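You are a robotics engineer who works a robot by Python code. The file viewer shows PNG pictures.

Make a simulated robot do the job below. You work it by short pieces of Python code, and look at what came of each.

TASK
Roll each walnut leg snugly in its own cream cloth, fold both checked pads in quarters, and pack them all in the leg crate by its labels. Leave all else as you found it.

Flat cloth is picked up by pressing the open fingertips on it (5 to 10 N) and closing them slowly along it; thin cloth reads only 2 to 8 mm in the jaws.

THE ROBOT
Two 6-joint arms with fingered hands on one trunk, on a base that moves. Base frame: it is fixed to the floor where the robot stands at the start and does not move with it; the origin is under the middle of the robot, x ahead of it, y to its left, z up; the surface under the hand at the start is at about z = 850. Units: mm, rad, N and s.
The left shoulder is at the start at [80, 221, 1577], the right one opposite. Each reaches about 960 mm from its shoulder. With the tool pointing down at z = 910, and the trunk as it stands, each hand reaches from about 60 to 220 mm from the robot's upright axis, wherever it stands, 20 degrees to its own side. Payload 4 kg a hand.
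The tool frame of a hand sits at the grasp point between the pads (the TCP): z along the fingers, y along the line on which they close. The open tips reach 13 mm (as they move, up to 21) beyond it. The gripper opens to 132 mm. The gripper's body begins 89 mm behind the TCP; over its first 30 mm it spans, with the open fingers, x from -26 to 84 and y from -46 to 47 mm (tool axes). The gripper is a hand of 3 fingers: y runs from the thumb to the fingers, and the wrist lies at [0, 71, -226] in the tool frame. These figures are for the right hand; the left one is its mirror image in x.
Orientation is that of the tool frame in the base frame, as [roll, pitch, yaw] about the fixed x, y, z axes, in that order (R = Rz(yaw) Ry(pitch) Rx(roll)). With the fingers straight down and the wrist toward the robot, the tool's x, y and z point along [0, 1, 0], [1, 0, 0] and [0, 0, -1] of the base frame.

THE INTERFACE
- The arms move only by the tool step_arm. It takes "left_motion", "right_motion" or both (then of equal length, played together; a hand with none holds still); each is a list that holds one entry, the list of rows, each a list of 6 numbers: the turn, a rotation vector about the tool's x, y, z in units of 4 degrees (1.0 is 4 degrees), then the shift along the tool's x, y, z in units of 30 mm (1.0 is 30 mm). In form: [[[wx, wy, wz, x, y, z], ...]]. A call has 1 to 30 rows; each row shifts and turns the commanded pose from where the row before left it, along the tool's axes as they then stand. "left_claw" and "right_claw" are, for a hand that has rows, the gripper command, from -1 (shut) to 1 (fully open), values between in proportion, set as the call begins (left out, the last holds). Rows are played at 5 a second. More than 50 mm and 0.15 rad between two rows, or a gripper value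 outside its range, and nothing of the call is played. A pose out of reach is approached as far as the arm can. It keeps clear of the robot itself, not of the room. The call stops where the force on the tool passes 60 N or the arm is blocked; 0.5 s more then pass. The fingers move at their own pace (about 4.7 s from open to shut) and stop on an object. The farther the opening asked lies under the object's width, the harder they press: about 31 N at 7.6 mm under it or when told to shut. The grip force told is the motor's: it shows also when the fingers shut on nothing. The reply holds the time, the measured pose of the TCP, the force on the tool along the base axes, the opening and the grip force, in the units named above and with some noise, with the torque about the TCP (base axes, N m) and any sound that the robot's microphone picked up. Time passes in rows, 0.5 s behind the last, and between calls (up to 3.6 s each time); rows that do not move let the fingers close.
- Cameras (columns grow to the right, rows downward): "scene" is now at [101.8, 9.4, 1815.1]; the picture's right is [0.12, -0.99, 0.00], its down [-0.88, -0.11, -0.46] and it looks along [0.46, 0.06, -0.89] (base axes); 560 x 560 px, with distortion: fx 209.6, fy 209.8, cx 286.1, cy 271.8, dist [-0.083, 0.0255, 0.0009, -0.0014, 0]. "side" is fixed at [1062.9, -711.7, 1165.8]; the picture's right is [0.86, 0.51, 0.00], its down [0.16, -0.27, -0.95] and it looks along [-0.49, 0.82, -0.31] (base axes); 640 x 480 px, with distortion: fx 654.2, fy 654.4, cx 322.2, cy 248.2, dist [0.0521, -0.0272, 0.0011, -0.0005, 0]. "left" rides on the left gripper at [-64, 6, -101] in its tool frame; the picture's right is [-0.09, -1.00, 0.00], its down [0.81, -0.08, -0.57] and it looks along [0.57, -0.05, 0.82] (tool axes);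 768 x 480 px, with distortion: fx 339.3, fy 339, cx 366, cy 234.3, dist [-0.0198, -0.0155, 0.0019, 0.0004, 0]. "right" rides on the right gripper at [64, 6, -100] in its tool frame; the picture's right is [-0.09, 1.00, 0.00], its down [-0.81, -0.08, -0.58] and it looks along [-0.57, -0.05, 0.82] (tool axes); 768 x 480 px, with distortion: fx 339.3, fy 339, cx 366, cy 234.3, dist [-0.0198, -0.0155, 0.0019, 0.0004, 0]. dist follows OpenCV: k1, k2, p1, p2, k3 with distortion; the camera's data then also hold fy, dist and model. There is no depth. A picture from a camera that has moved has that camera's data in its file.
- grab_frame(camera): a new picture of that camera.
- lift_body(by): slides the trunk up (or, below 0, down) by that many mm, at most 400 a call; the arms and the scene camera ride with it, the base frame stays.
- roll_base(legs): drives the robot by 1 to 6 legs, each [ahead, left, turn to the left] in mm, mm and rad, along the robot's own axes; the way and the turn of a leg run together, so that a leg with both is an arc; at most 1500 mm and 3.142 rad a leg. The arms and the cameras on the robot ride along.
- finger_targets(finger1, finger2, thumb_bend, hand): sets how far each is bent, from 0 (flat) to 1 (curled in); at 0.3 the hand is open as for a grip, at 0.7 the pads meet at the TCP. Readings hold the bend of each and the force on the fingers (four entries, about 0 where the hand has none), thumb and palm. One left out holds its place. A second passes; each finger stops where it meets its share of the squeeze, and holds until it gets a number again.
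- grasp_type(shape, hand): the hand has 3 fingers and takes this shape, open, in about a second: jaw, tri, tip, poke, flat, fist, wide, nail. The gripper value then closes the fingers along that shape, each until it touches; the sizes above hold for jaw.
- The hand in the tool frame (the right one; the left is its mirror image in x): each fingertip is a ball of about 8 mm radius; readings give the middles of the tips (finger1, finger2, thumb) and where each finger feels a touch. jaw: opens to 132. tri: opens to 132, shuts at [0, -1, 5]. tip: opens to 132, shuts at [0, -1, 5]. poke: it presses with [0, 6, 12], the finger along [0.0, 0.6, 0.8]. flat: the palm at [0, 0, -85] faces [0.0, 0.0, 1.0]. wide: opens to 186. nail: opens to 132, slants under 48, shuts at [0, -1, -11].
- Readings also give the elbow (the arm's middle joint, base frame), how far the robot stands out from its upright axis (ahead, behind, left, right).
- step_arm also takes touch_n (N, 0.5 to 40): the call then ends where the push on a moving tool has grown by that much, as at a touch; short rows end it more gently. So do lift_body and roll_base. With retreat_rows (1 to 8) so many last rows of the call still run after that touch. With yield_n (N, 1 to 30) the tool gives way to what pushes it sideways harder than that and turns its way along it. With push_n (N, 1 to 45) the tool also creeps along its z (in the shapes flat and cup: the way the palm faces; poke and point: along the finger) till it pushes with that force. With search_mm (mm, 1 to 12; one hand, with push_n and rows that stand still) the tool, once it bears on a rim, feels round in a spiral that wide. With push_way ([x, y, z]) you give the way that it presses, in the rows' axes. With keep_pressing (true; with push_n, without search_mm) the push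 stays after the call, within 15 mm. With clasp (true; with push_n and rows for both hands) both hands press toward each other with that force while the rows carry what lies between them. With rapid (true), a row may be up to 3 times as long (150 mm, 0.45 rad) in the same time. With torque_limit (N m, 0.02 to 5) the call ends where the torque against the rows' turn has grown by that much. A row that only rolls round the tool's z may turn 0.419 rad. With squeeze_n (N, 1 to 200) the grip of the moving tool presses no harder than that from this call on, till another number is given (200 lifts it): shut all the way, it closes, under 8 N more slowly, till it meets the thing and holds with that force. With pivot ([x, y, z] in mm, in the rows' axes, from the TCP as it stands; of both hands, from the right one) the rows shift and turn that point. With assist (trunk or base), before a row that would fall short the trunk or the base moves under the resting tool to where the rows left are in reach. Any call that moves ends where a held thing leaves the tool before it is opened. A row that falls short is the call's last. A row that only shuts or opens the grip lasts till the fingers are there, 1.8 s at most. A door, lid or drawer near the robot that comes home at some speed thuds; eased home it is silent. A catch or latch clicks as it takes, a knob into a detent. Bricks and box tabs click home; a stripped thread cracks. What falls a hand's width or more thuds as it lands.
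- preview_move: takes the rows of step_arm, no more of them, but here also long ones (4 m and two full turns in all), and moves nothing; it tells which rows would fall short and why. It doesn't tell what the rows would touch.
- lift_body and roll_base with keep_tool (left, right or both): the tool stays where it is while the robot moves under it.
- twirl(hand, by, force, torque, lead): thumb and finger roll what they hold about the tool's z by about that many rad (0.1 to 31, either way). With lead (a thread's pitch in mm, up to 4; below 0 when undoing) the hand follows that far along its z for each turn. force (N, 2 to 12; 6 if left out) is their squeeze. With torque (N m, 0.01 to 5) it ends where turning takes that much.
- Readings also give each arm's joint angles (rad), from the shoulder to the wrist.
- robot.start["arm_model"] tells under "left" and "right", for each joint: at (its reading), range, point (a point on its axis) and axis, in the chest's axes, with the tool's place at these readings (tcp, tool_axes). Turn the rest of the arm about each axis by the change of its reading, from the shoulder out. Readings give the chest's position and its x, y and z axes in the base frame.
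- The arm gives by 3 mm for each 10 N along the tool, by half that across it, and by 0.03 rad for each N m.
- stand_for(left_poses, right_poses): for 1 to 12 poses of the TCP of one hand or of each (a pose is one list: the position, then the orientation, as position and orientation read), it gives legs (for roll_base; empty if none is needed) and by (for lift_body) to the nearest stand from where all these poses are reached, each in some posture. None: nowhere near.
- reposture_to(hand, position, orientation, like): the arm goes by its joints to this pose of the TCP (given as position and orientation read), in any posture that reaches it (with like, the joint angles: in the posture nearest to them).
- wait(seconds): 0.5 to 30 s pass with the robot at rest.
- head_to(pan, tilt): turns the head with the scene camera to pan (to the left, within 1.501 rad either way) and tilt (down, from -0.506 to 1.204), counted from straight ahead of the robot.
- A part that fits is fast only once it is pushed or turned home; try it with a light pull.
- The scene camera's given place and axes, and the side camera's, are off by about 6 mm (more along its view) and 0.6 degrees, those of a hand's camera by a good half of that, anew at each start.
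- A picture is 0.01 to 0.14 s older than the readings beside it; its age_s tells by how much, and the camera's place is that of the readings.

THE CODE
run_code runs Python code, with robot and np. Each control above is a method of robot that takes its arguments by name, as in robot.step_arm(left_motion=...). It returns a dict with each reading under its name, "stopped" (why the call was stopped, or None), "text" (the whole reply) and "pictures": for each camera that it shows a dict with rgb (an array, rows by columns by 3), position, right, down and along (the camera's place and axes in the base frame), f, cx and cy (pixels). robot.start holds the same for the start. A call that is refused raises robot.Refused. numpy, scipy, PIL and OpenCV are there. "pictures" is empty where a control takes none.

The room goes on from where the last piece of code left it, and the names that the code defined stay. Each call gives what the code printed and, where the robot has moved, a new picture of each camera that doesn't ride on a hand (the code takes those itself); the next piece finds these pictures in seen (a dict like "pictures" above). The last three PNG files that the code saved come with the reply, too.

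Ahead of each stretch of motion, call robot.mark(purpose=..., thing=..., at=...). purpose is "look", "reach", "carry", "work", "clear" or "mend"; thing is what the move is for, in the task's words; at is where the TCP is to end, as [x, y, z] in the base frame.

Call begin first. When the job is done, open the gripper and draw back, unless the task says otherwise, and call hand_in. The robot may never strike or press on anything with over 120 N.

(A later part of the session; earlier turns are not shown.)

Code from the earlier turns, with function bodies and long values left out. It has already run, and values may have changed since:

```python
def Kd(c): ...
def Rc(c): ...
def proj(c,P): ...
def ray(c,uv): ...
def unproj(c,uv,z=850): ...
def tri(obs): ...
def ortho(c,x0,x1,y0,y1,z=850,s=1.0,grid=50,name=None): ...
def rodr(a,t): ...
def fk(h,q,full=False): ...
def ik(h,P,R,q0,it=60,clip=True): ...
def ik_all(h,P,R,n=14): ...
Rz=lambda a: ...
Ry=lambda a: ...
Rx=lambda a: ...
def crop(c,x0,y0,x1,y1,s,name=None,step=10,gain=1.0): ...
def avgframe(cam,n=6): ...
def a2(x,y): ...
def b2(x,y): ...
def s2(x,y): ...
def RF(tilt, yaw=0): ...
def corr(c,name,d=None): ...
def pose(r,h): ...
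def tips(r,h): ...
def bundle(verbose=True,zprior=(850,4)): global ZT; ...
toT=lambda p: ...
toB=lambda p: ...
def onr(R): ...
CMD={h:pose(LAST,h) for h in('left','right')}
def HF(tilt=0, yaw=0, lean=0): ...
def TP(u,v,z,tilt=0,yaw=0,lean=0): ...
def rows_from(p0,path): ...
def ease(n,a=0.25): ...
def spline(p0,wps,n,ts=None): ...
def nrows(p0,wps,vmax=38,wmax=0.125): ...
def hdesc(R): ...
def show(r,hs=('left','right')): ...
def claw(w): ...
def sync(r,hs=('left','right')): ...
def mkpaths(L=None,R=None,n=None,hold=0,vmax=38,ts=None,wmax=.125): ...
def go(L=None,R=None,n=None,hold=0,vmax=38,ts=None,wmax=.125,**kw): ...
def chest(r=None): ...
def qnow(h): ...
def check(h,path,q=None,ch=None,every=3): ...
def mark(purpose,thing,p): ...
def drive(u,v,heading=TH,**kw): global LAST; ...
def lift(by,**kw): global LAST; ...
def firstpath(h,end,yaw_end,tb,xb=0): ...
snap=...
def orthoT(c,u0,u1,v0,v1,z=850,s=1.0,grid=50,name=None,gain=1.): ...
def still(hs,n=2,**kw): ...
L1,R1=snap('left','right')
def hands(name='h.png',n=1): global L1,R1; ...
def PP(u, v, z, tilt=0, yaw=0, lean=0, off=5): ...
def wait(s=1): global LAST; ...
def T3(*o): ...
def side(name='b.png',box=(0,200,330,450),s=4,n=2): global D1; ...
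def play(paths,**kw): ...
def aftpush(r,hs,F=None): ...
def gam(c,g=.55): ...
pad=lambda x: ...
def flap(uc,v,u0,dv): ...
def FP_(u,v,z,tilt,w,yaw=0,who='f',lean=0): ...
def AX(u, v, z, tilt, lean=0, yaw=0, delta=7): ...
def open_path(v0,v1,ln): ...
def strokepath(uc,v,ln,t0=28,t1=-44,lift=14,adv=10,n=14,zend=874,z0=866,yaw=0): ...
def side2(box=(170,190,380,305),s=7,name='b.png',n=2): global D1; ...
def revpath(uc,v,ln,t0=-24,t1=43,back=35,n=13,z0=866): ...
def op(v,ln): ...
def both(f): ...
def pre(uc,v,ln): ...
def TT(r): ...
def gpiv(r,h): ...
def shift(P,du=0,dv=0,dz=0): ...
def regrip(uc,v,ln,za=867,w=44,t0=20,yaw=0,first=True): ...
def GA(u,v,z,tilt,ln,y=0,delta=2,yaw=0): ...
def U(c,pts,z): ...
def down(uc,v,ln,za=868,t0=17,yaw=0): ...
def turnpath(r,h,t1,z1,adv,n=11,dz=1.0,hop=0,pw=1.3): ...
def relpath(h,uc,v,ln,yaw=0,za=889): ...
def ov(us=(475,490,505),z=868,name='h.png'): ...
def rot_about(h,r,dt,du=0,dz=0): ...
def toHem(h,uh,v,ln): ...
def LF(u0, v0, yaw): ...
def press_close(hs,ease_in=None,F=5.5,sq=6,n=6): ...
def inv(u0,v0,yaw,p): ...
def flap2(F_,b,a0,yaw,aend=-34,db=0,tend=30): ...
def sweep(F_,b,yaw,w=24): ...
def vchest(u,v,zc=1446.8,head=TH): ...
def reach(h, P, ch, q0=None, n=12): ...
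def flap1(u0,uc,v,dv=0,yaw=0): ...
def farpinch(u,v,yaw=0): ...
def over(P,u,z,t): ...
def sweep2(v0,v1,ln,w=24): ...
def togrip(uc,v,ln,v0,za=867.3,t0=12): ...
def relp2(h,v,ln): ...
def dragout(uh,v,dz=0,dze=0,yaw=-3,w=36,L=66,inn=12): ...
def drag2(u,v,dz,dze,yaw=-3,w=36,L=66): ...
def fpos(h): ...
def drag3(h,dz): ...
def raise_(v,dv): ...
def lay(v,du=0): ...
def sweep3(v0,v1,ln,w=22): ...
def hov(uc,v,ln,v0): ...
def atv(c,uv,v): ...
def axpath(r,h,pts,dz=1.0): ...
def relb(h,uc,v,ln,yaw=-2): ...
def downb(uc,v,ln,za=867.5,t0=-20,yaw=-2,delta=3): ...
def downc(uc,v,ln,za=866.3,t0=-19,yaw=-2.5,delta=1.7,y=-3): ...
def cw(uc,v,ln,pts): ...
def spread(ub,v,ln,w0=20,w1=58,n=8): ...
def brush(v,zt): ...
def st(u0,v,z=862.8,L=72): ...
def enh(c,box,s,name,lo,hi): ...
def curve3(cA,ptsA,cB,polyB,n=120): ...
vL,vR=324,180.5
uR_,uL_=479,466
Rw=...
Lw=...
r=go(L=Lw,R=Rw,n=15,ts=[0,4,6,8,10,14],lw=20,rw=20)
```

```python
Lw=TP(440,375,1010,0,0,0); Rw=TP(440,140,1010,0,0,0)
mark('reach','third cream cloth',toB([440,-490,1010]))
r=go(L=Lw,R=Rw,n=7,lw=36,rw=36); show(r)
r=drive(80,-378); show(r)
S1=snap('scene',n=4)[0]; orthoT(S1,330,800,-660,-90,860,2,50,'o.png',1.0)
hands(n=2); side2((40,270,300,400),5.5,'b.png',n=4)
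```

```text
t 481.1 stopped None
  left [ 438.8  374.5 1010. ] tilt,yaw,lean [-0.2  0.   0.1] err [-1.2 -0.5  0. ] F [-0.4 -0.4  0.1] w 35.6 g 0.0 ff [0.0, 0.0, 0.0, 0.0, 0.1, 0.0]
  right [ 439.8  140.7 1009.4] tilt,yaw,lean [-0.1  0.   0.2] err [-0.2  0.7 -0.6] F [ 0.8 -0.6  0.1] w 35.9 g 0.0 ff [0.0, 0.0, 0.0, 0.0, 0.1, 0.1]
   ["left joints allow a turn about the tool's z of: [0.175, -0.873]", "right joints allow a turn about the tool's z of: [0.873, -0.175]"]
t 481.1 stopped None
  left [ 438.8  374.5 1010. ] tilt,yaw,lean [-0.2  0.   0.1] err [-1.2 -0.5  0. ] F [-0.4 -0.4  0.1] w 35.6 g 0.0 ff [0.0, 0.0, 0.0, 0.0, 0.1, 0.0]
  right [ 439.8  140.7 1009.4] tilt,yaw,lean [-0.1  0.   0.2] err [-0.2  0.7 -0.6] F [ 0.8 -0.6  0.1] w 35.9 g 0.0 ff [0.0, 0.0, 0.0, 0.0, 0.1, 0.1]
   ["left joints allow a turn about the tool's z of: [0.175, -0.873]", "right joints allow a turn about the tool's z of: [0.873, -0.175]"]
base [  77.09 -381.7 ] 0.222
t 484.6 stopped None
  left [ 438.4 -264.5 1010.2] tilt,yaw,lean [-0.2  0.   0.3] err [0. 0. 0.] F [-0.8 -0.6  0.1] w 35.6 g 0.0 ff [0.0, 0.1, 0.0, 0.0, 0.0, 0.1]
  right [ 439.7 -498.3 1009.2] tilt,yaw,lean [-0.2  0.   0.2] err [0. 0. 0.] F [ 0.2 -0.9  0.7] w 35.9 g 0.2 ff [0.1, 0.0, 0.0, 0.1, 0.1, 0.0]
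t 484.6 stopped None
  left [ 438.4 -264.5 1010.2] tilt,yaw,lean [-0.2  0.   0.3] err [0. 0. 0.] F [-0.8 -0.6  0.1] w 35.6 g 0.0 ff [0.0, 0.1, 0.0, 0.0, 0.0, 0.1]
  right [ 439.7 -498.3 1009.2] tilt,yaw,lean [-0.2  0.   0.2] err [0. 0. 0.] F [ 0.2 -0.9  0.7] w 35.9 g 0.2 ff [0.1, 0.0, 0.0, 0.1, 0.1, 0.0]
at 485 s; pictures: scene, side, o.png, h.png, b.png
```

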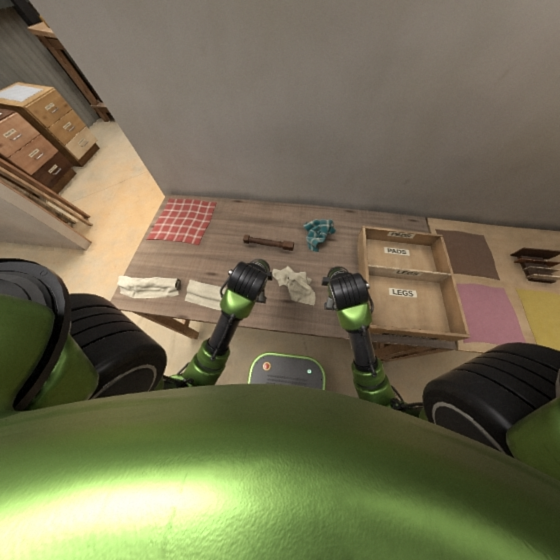

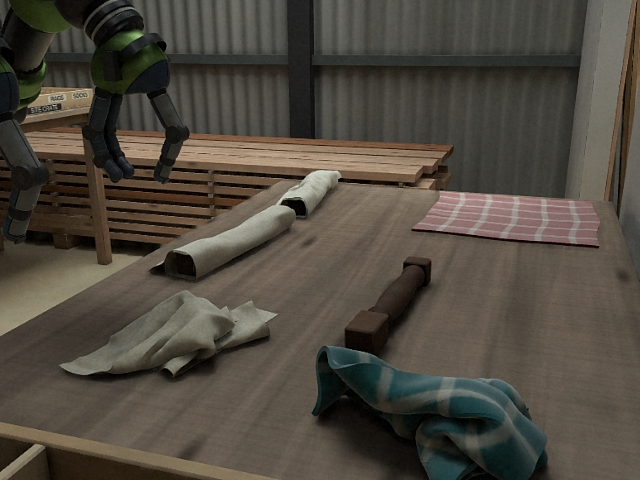

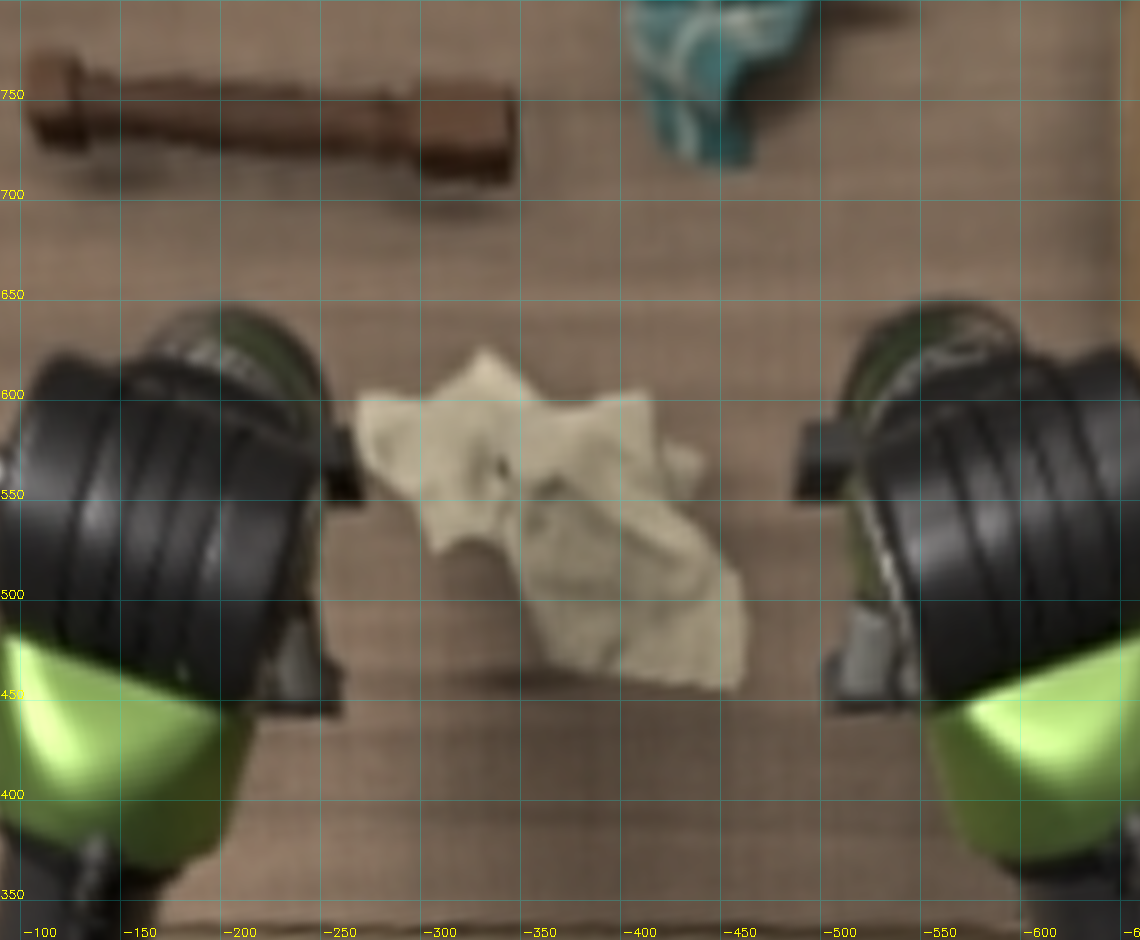

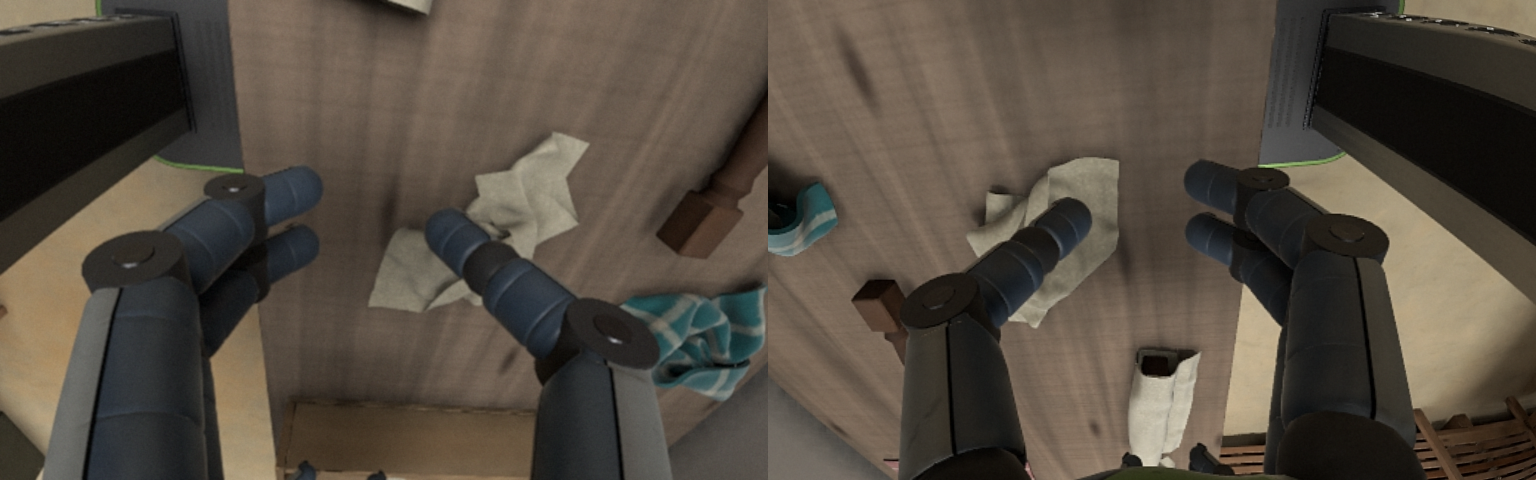

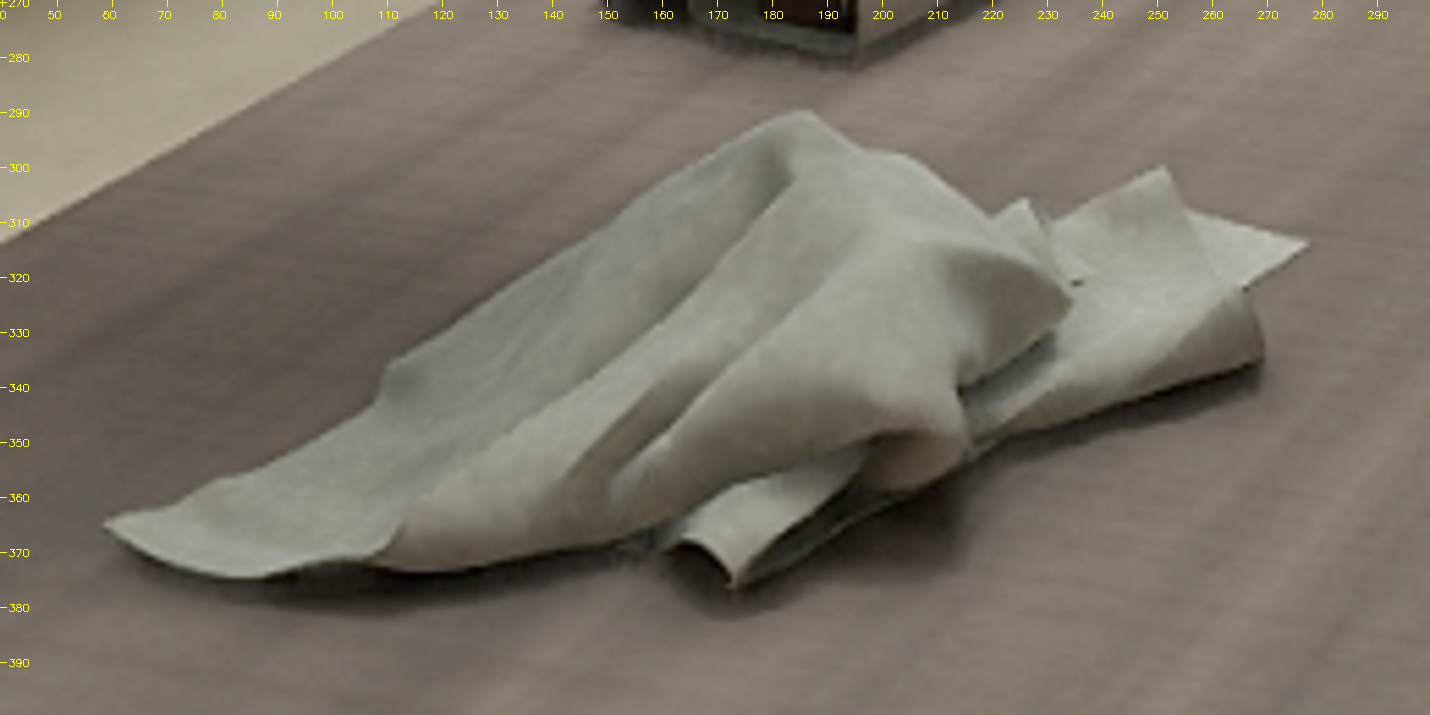

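```python
L1,R1=snap('left','right',n=6); S1=snap('scene',n=8)[0]
crop(gam(L1,.8),355,115,605,325,5,'a.png'); crop(gam(R1,.8),185,140,365,340,5.5,'c.png'); crop(S1,262,255,325,315,16,'o.png')
```

```text
at 485 s; pictures: a.png, c.png, o.png
```

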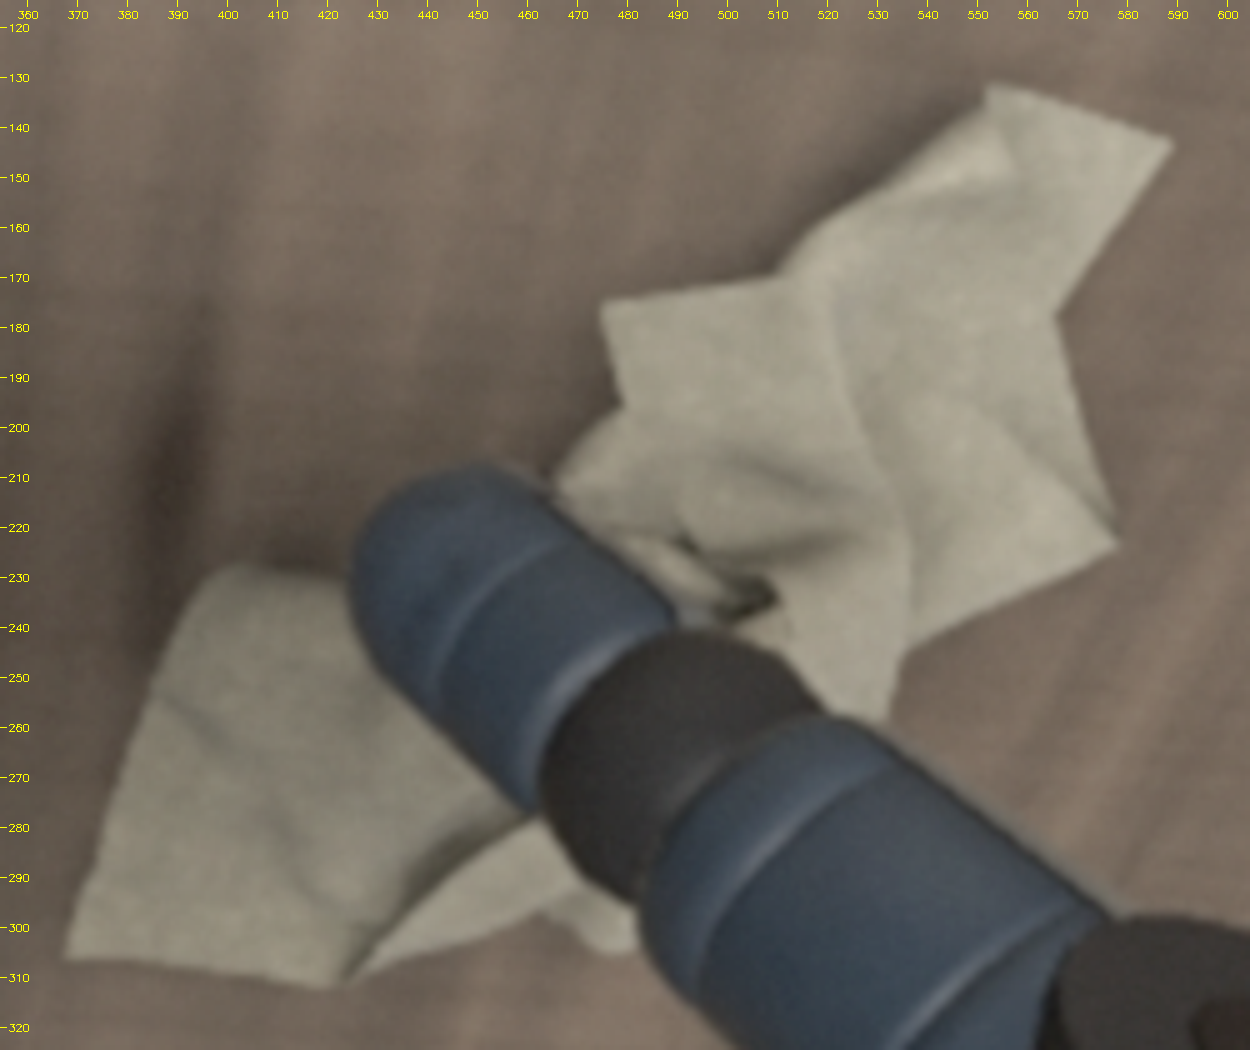

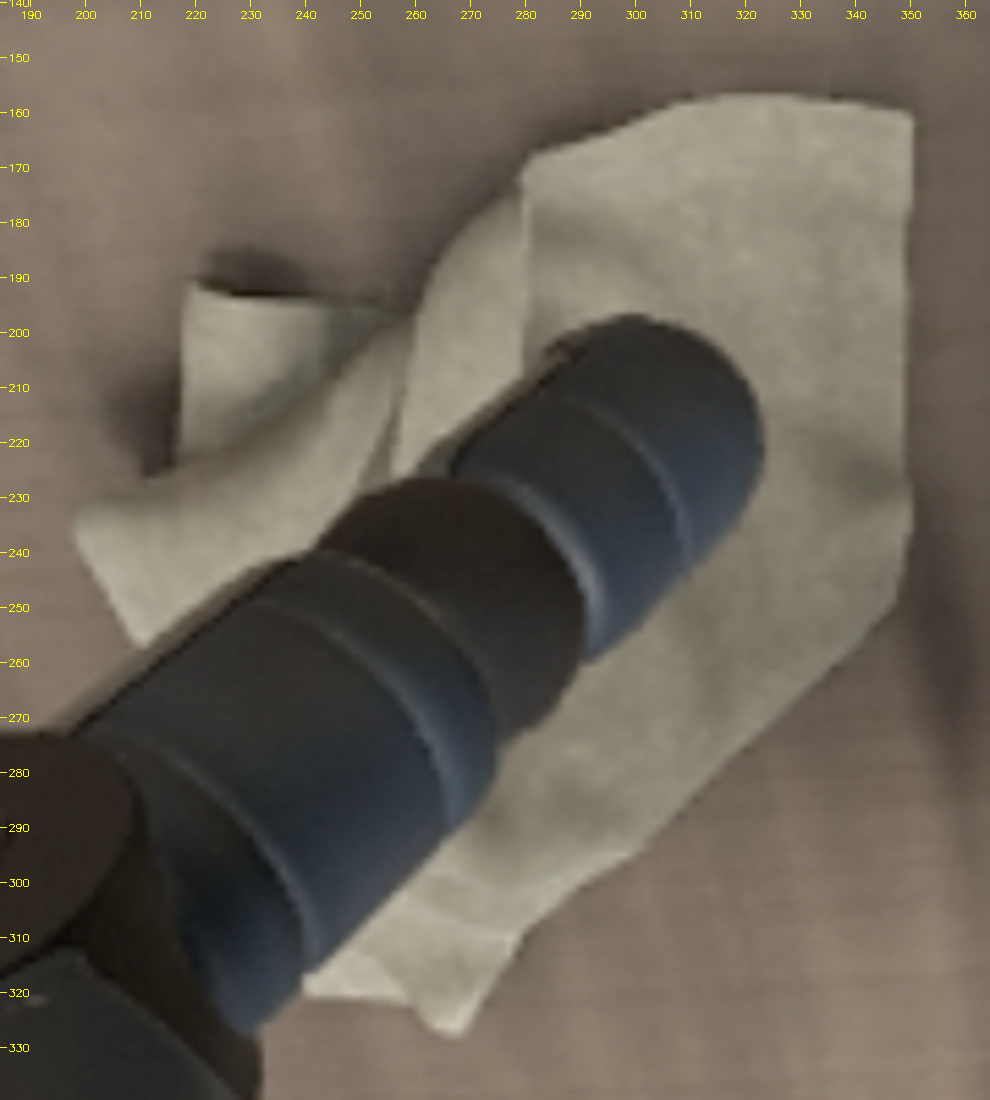

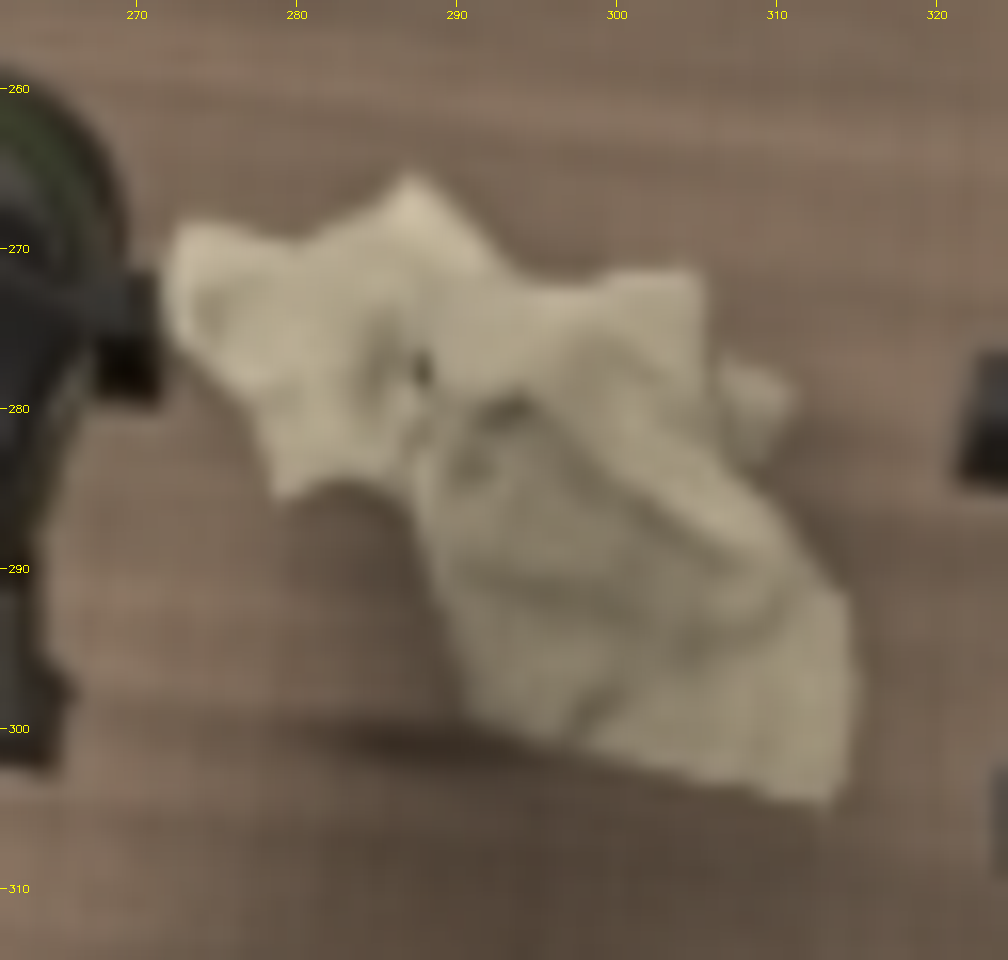

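```python
D1=snap('side',n=6)[0]
print('A',T3((L1,(367,306)),(R1,(350,160)),(D1,(58,365))))
print('D',T3((R1,(219,190)),(D1,(173,377))))
for d in((251,300),(277,314),(226,306),(185,290),(268,335),(234,324),(205,298)):
    for nm,l in(('B',(589,143)),('B2',(552,131)),('C',(475,175)),('E',(579,223)),('F',(465,211)),('G',(510,170))):
        p,e=T3((L1,l),(D1,d))
        if e[0]<3.5: print(nm,d,p,e)
print(T3((L1,(475,175)),(R1,(268,327))),T3((L1,(475,175)),(S1,(278.5,285.5))),T3((L1,(589,143)),(S1,(273,268.5))),T3((L1,(579,223)),(S1,(287,265.5))))
```

```text
A (array([ 457.6, -460. ,  858.1]), array([0.1, 0.5, 0.4]))
D (array([ 573.7, -443.9,  855.9]), array([1.5, 1.5]))
B2 (251, 300) [ 573.3 -263.2  860.5] [1. 1.]
E (251, 300) [ 603.5 -322.8  889.2] [3.4 3.4]
B (277, 314) [ 610.5 -271.6  851.3] [2. 2.]
G (226, 306) [ 553.6 -294.8  862.5] [1.3 1.3]
F (185, 290) [ 517.6 -320.4  888.5] [0.8 0.8]
B2 (268, 335) [ 596.7 -272.6  821.9] [0.1 0.1]
E (268, 335) [ 628.7 -339.7  858.7] [3. 3.]
G (234, 324) [ 564.4 -301.5  843.7] [2.7 2.7]
C (205, 298) [ 526.4 -297.6  870.1] [3.3 3.3]
(array([ 541.3, -299.6,  882. ]), array([21.1, 21.1])) (array([ 527.9, -305.1,  855.2]), array([1.3, 1.3])) (array([ 605.7, -269.4,  858.2]), array([1.8, 1.8])) (array([ 619. , -330.8,  873.2]), array([1., 1.]))
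at 485 s; pictures: none, as the robot has not moved
```

```python
PR=TP(487,-443,866,0,0,0)
mark('reach','third cream cloth',PR)
r=go(R=[TP(478,-455,930,0),shift(PR,0,0,14),PR],n=11,hold=1,rw=24); show(r,('right',)); TT(r)
hands(n=2); side2((20,280,240,400),6,'b.png',n=3)
```

```text
t 488.0 stopped None
  right [ 487.2 -441.4  866.3] tilt,yaw,lean [ 0.1 -0.1 -0. ] err [0.2 1.6 0.3] F [ 0.6 -1.1  1.3] w 23.4 g 0.0 ff [0.1, 0.0, 0.0, 0.1, 0.1, 0.0]
   ["right joints allow a turn about the tool's z of: [1.396, -0.349]"]
t 488.0 stopped None
  right [ 487.2 -441.4  866.3] tilt,yaw,lean [ 0.1 -0.1 -0. ] err [0.2 1.6 0.3] F [ 0.6 -1.1  1.3] w 23.4 g 0.0 ff [0.1, 0.0, 0.0, 0.1, 0.1, 0.0]
   ["right joints allow a turn about the tool's z of: [1.396, -0.349]"]
   tips left [[412.4, -250.2, 1003.9], [412.7, -273.8, 1005.1], [465.1, -262.2, 1005.6]] gap 52.6
   tips right [[467.5, -453.2, 861.2], [467.4, -429.5, 861.2], [508.9, -441.8, 862.0]] gap 41.4
at 488 s; pictures: scene, side, h.png, b.png
```

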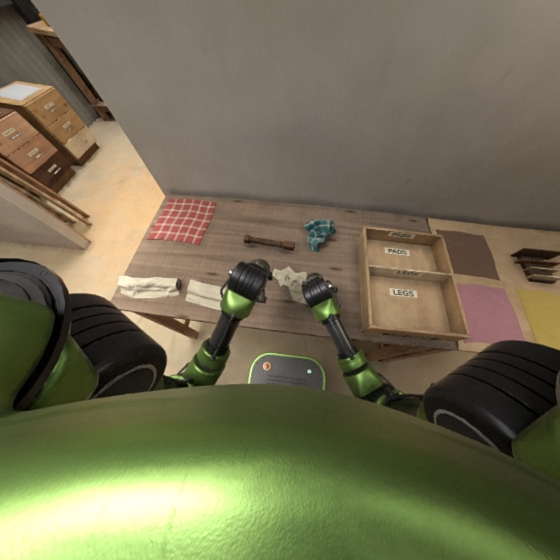

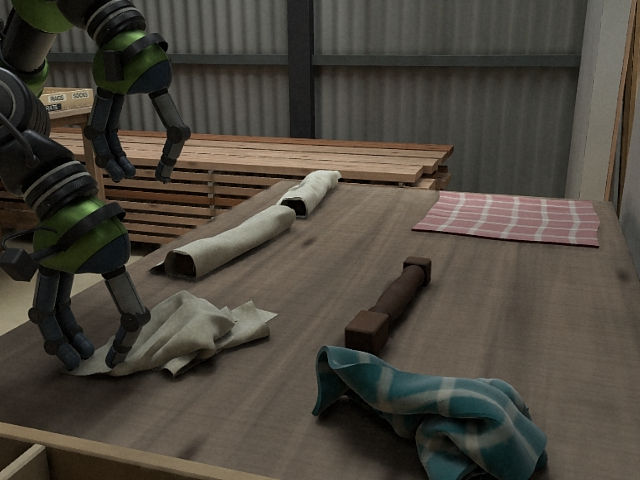

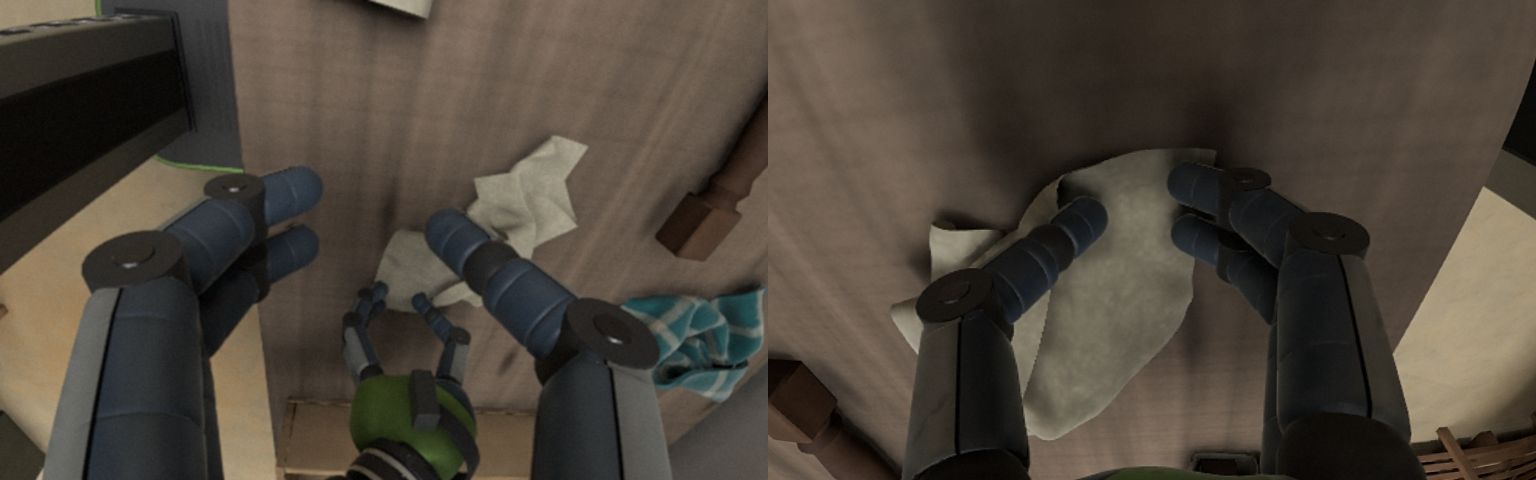

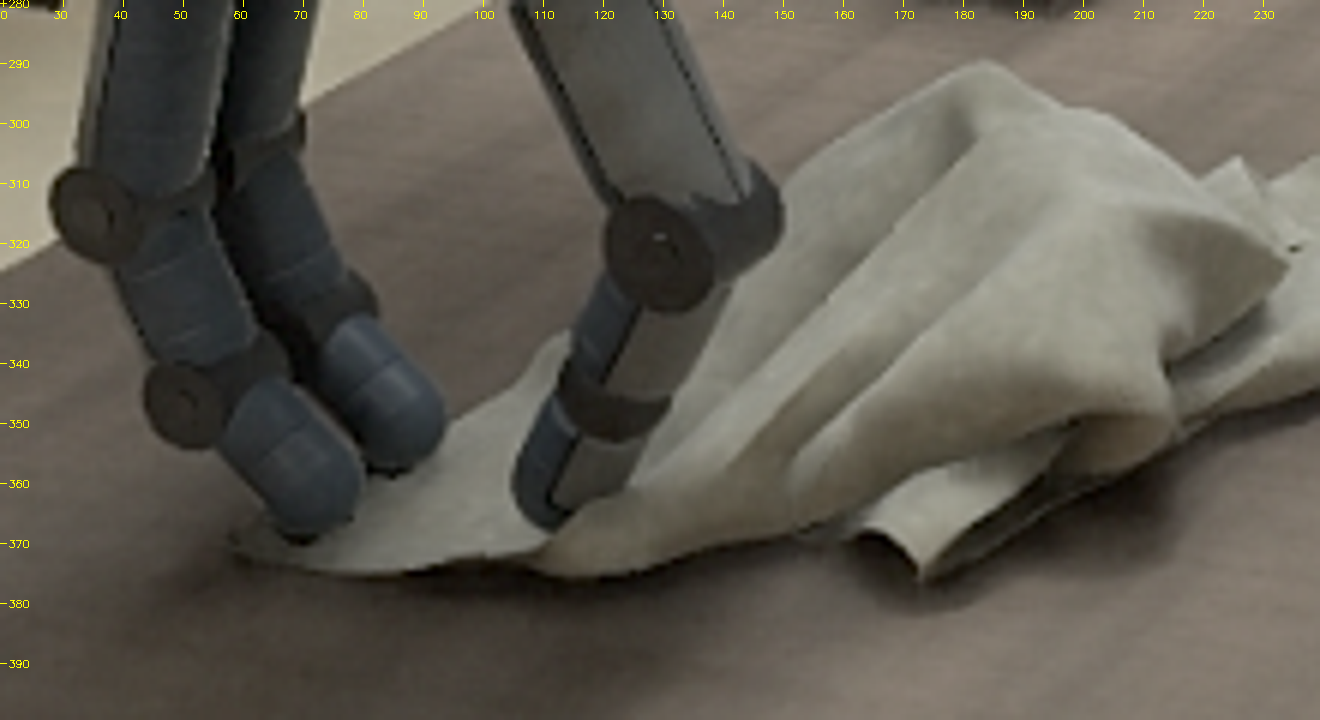

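```python
mark('work','third cream cloth',CMD['right'])
r=press_close(('right',)); show(r,('right',))
for t in(0,25,45):
    print('tilt',t); check('right',mkpaths(R=[PP(490,-450,950,t*.3),PP(500,-470,1190,t)],n=12)['right'],every=4)
side2((20,280,240,400),6,'b.png',n=2)
```

```text
t 488.9 stopped None
  right [ 487.1 -441.5  865.1] tilt,yaw,lean [ 0.1 -0.1 -0. ] err [ 0.1  1.5 -0.9] F [ 0.3 -1.2  3.7] w 23.9 g 0.0 ff [0.1, 0.0, 0.0, 0.0, 0.0, 0.0]
   ['left_mean force: [0.06, -0.62, -0.04]', 'right_mean force: [0.69, -0.97, 2.29]', "right joints allow a turn about the tool's z of: [1.396, -0.349]"]
t 491.9 stopped None
  right [ 487.4 -441.2  865.3] tilt,yaw,lean [ 0.2 -0.1 -0. ] err [0.3 0.2 1.8] F [ 0.3 -0.8  6.4] w 0.0 g 5.7 ff [0.0, 0.1, 0.0, 0.0, 0.0, 0.0]
   ['left_mean force: [0.1, -0.59, -0.18]', 'right_mean force: [0.64, -0.24, 5.15]', "right joints allow a turn about the tool's z of: [1.396, -0.349]"]
   tips left [[412.1, -250.2, 1004.1], [412.4, -273.8, 1005.3], [464.8, -262.3, 1005.8]] gap 52.6
   tips right [[482.1, -453.6, 860.8], [483.5, -429.1, 860.3], [493.6, -441.2, 861.6]] gap 10.8
t 491.9 stopped None
  right [ 487.4 -441.2  865.3] tilt,yaw,lean [ 0.2 -0.1 -0. ] err [-0.   0.   1.6] F [ 0.3 -0.8  6.4] w 0.0 g 5.7 ff [0.0, 0.1, 0.0, 0.0, 0.0, 0.0]
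   ['left_mean force: [0.1, -0.59, -0.18]', 'right_mean force: [0.64, -0.24, 5.15]', "right joints allow a turn about the tool's z of: [1.396, -0.349]"]
tilt 0
right 0 [-0.55 -0.19  1.95 -0.37 -1.17 -2.55]  dq 0.02
right 4 [-0.51 -0.11  2.24 -0.32 -1.51 -2.72]  dq 0.10
right 8 [-0.47  0.16  2.44 -0.32 -1.94 -2.89]  dq 0.11
right 9 [-0.46  0.25  2.47 -0.33 -2.01 -2.94] BAD 0.057 dq 0.09
right 10 [-0.45  0.32  2.48 -0.34 -2.01 -2.97] BAD 0.151 dq 0.07
right 11 [-0.45  0.35  2.48 -0.34 -2.01 -2.98] BAD 0.195 dq 0.03
tilt 25
right 0 [-0.56 -0.2   1.96 -0.38 -1.15 -2.54]  dq 0.01
right 4 [-0.58 -0.23  2.3  -0.45 -1.31 -2.62]  dq 0.09
right 8 [-0.61 -0.1   2.57 -0.52 -1.53 -2.78] BAD 0.027 dq 0.06
right 9 [-0.62 -0.04  2.57 -0.54 -1.59 -2.84] BAD 0.109 dq 0.06
right 10 [-0.62  0.    2.57 -0.55 -1.63 -2.88] BAD 0.156 dq 0.04
right 11 [-0.62  0.03  2.57 -0.56 -1.65 -2.9 ] BAD 0.176 dq 0.02
tilt 45
right 0 [-0.56 -0.21  1.96 -0.39 -1.14 -2.53]  dq 0.02
right 4 [-0.65 -0.32  2.31 -0.6  -1.15 -2.49]  dq 0.09
right 8 [-0.75 -0.33  2.57 -0.81 -1.16 -2.53] BAD 0.045 dq 0.05
right 9 [-0.77 -0.32  2.57 -0.85 -1.15 -2.56] BAD 0.141 dq 0.04
right 10 [-0.78 -0.31  2.57 -0.87 -1.15 -2.57] BAD 0.200 dq 0.03
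right 11 [-0.79 -0.31  2.57 -0.88 -1.14 -2.58] BAD 0.227 dq 0.01
at 492 s; pictures: scene, side, b.png
```

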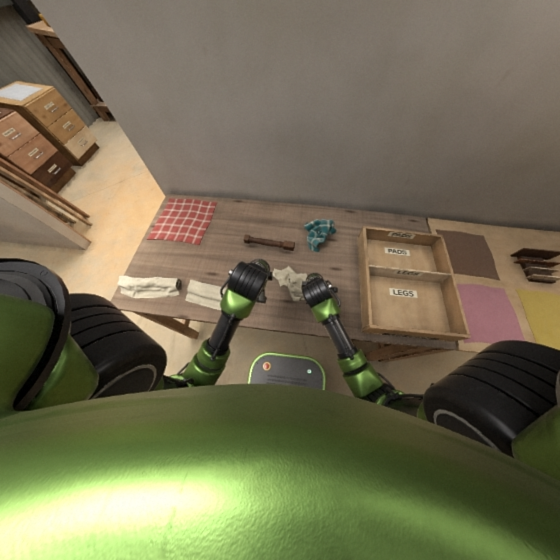

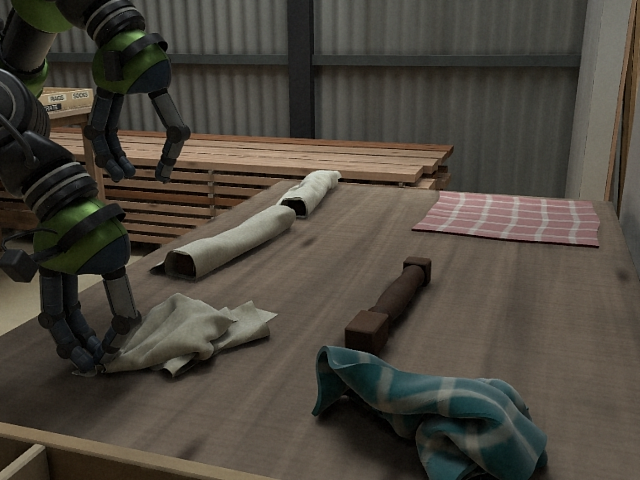

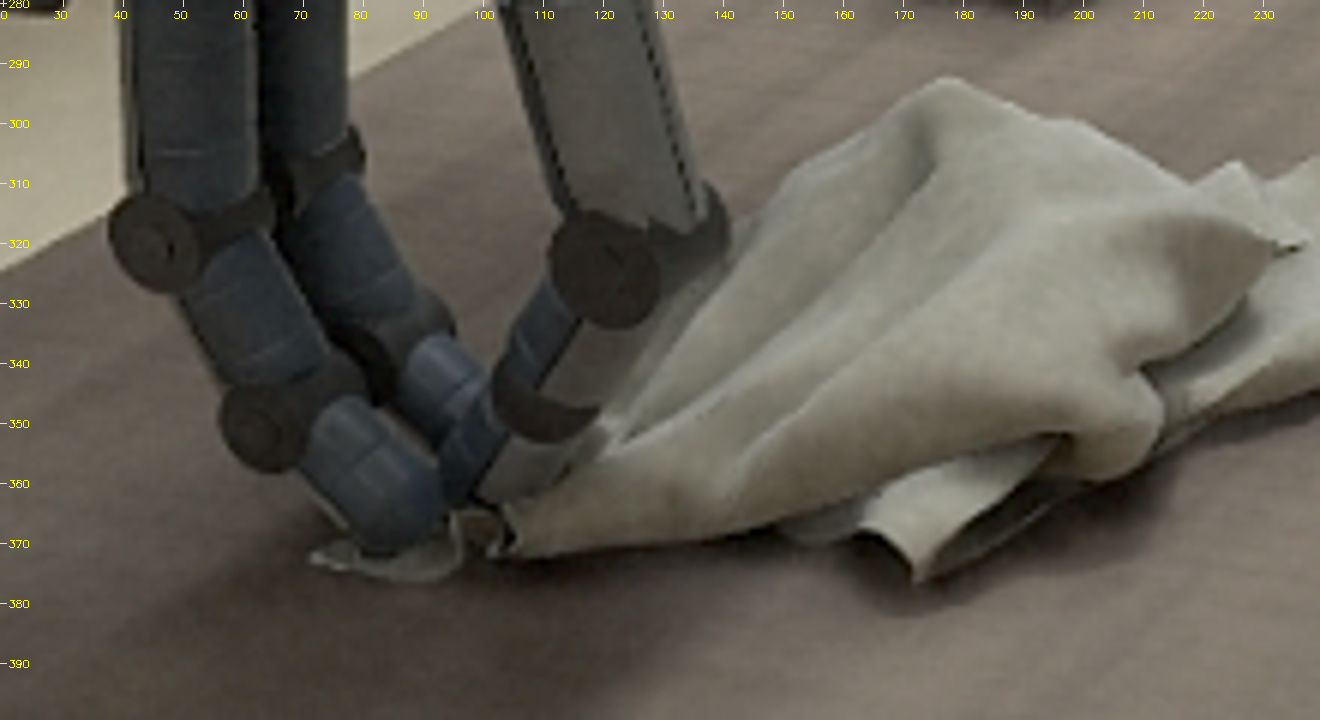

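```python
mark('carry','third cream cloth',toB([520,-450,1190]))
r=go(R=[PP(489,-442,900,0),PP(520,-450,1055,0)],L=TP(480,-215,905,0,0,-10),n=11); show(r); TT(r)
side2((0,100,330,420),3,'b.png',n=2)
```

```text
t 495.3 stopped None
  left [ 479.  -216.3  908.6] tilt,yaw,lean [-0.2  0.3 -9.7] err [-1.  -1.3  3.6] F [ 0.3 -0.2 -0.5] w 35.6 g 0.0 ff [0.1, 0.0, 0.0, 0.0, 0.0, 0.0]
  right [ 519.3 -450.  1059.9] tilt,yaw,lean [ 0.1 -0.1 -0. ] err [-0.7  0.  -0.1] F [ 0.7 -0.8  0.8] w 0.0 g 5.4 ff [0.0, 0.0, 0.1, 0.1, 0.0, 0.0]
   ['left hand out of reach, approached as far as the arm can: row 11 (row 11: joint 6 at its end (1 is at the shoulder); short by 5.0 mm and 0.017 rad)', "left joints allow a turn about the tool's z of: [0.0, -1.571]", "right joints allow a turn about the tool's z of: [0.698, -0.175]"]
t 495.3 stopped None
  left [ 479.  -216.3  908.6] tilt,yaw,lean [-0.2  0.3 -9.7] err [-1.  -1.3  3.6] F [ 0.3 -0.2 -0.5] w 35.6 g 0.0 ff [0.1, 0.0, 0.0, 0.0, 0.0, 0.0]
  right [ 519.3 -450.  1059.9] tilt,yaw,lean [ 0.1 -0.1 -0. ] err [-0.7  0.  -0.1] F [ 0.7 -0.8  0.8] w 0.0 g 5.4 ff [0.0, 0.0, 0.1, 0.1, 0.0, 0.0]
   ['left hand out of reach, approached as far as the arm can: row 11 (row 11: joint 6 at its end (1 is at the shoulder); short by 5.0 mm and 0.017 rad)', "left joints allow a turn about the tool's z of: [0.0, -1.571]", "right joints allow a turn about the tool's z of: [0.698, -0.175]"]
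   tips left [[452.8, -205.8, 900.7], [453.3, -228.9, 905.8], [505.6, -217.2, 904.4]] gap 52.6
   tips right [[514.8, -462.3, 1054.4], [515.5, -437.9, 1054.9], [525.5, -450.0, 1056.2]] gap 10.4
at 495 s; pictures: scene, side, b.png
```

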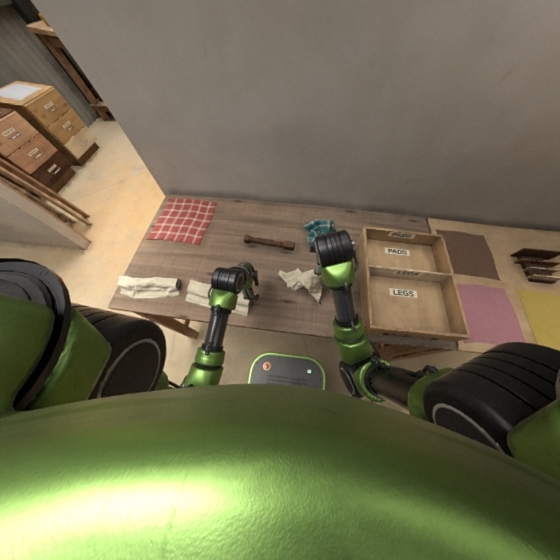

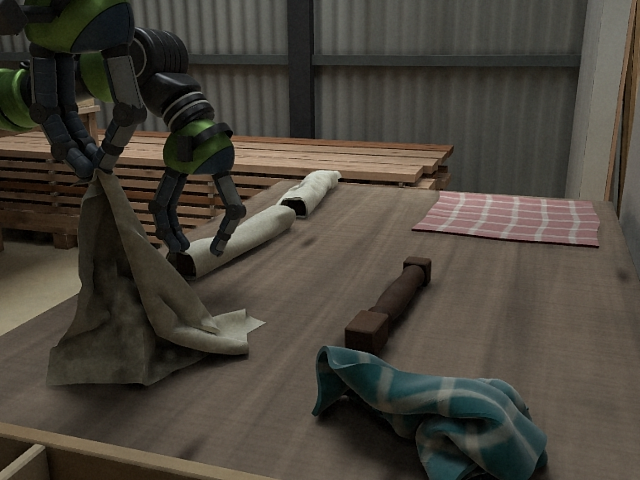

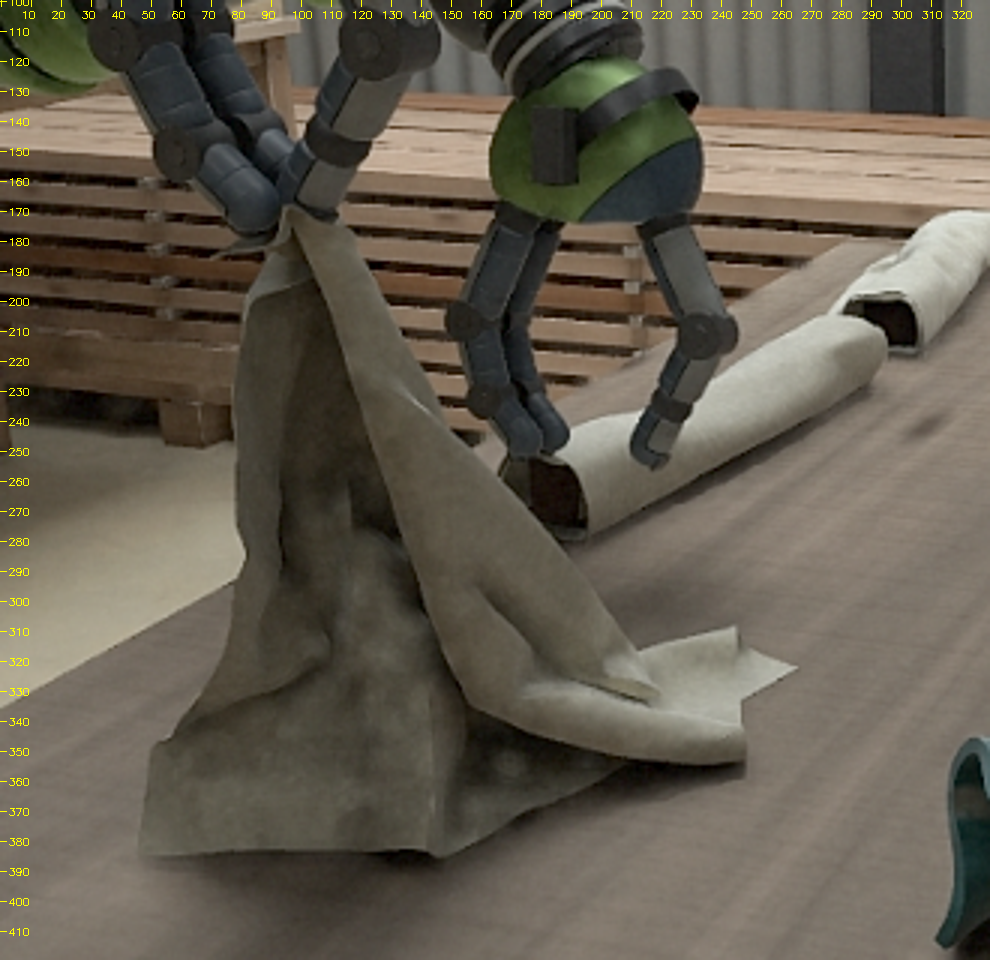

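```python
r=lift(130); show(r); TT(r)
hands(n=3); side2((0,20,330,420),2.6,'b.png',n=3)
S1=snap('scene',n=4)[0]; crop(S1,250,230,350,320,10,'o.png')
```

```text
t 497.3 stopped None
  left [ 479.  -216.1 1037.9] tilt,yaw,lean [-0.2  0.3 -9.7] err [0. 0. 0.] F [-0.3 -0.6 -0.7] w 35.6 g 0.0 ff [0.0, 0.0, 0.0, 0.0, 0.0, 0.0]
  right [ 519.5 -449.7 1188.5] tilt,yaw,lean [ 0.  -0.1 -0.1] err [0. 0. 0.] F [ 0.8 -0.7  0.2] w 0.0 g 6.4 ff [0.1, 0.0, 0.1, 0.0, 0.0, 0.0]
chest [161.8, -353.4, 1577.3]
t 497.3 stopped None
  left [ 479.  -216.1 1037.9] tilt,yaw,lean [-0.2  0.3 -9.7] err [0. 0. 0.] F [-0.3 -0.6 -0.7] w 35.6 g 0.0 ff [0.0, 0.0, 0.0, 0.0, 0.0, 0.0]
  right [ 519.5 -449.7 1188.5] tilt,yaw,lean [ 0.  -0.1 -0.1] err [0. 0. 0.] F [ 0.8 -0.7  0.2] w 0.0 g 6.4 ff [0.1, 0.0, 0.1, 0.0, 0.0, 0.0]
   tips left [[452.8, -205.6, 1030.0], [453.2, -228.7, 1035.1], [505.6, -216.9, 1033.7]] gap 52.6
   tips right [[515.0, -462.0, 1183.0], [516.4, -437.9, 1184.2], [524.7, -449.7, 1184.4]] gap 9.0
at 498 s; pictures: scene, side, h.png, b.png, o.png
```

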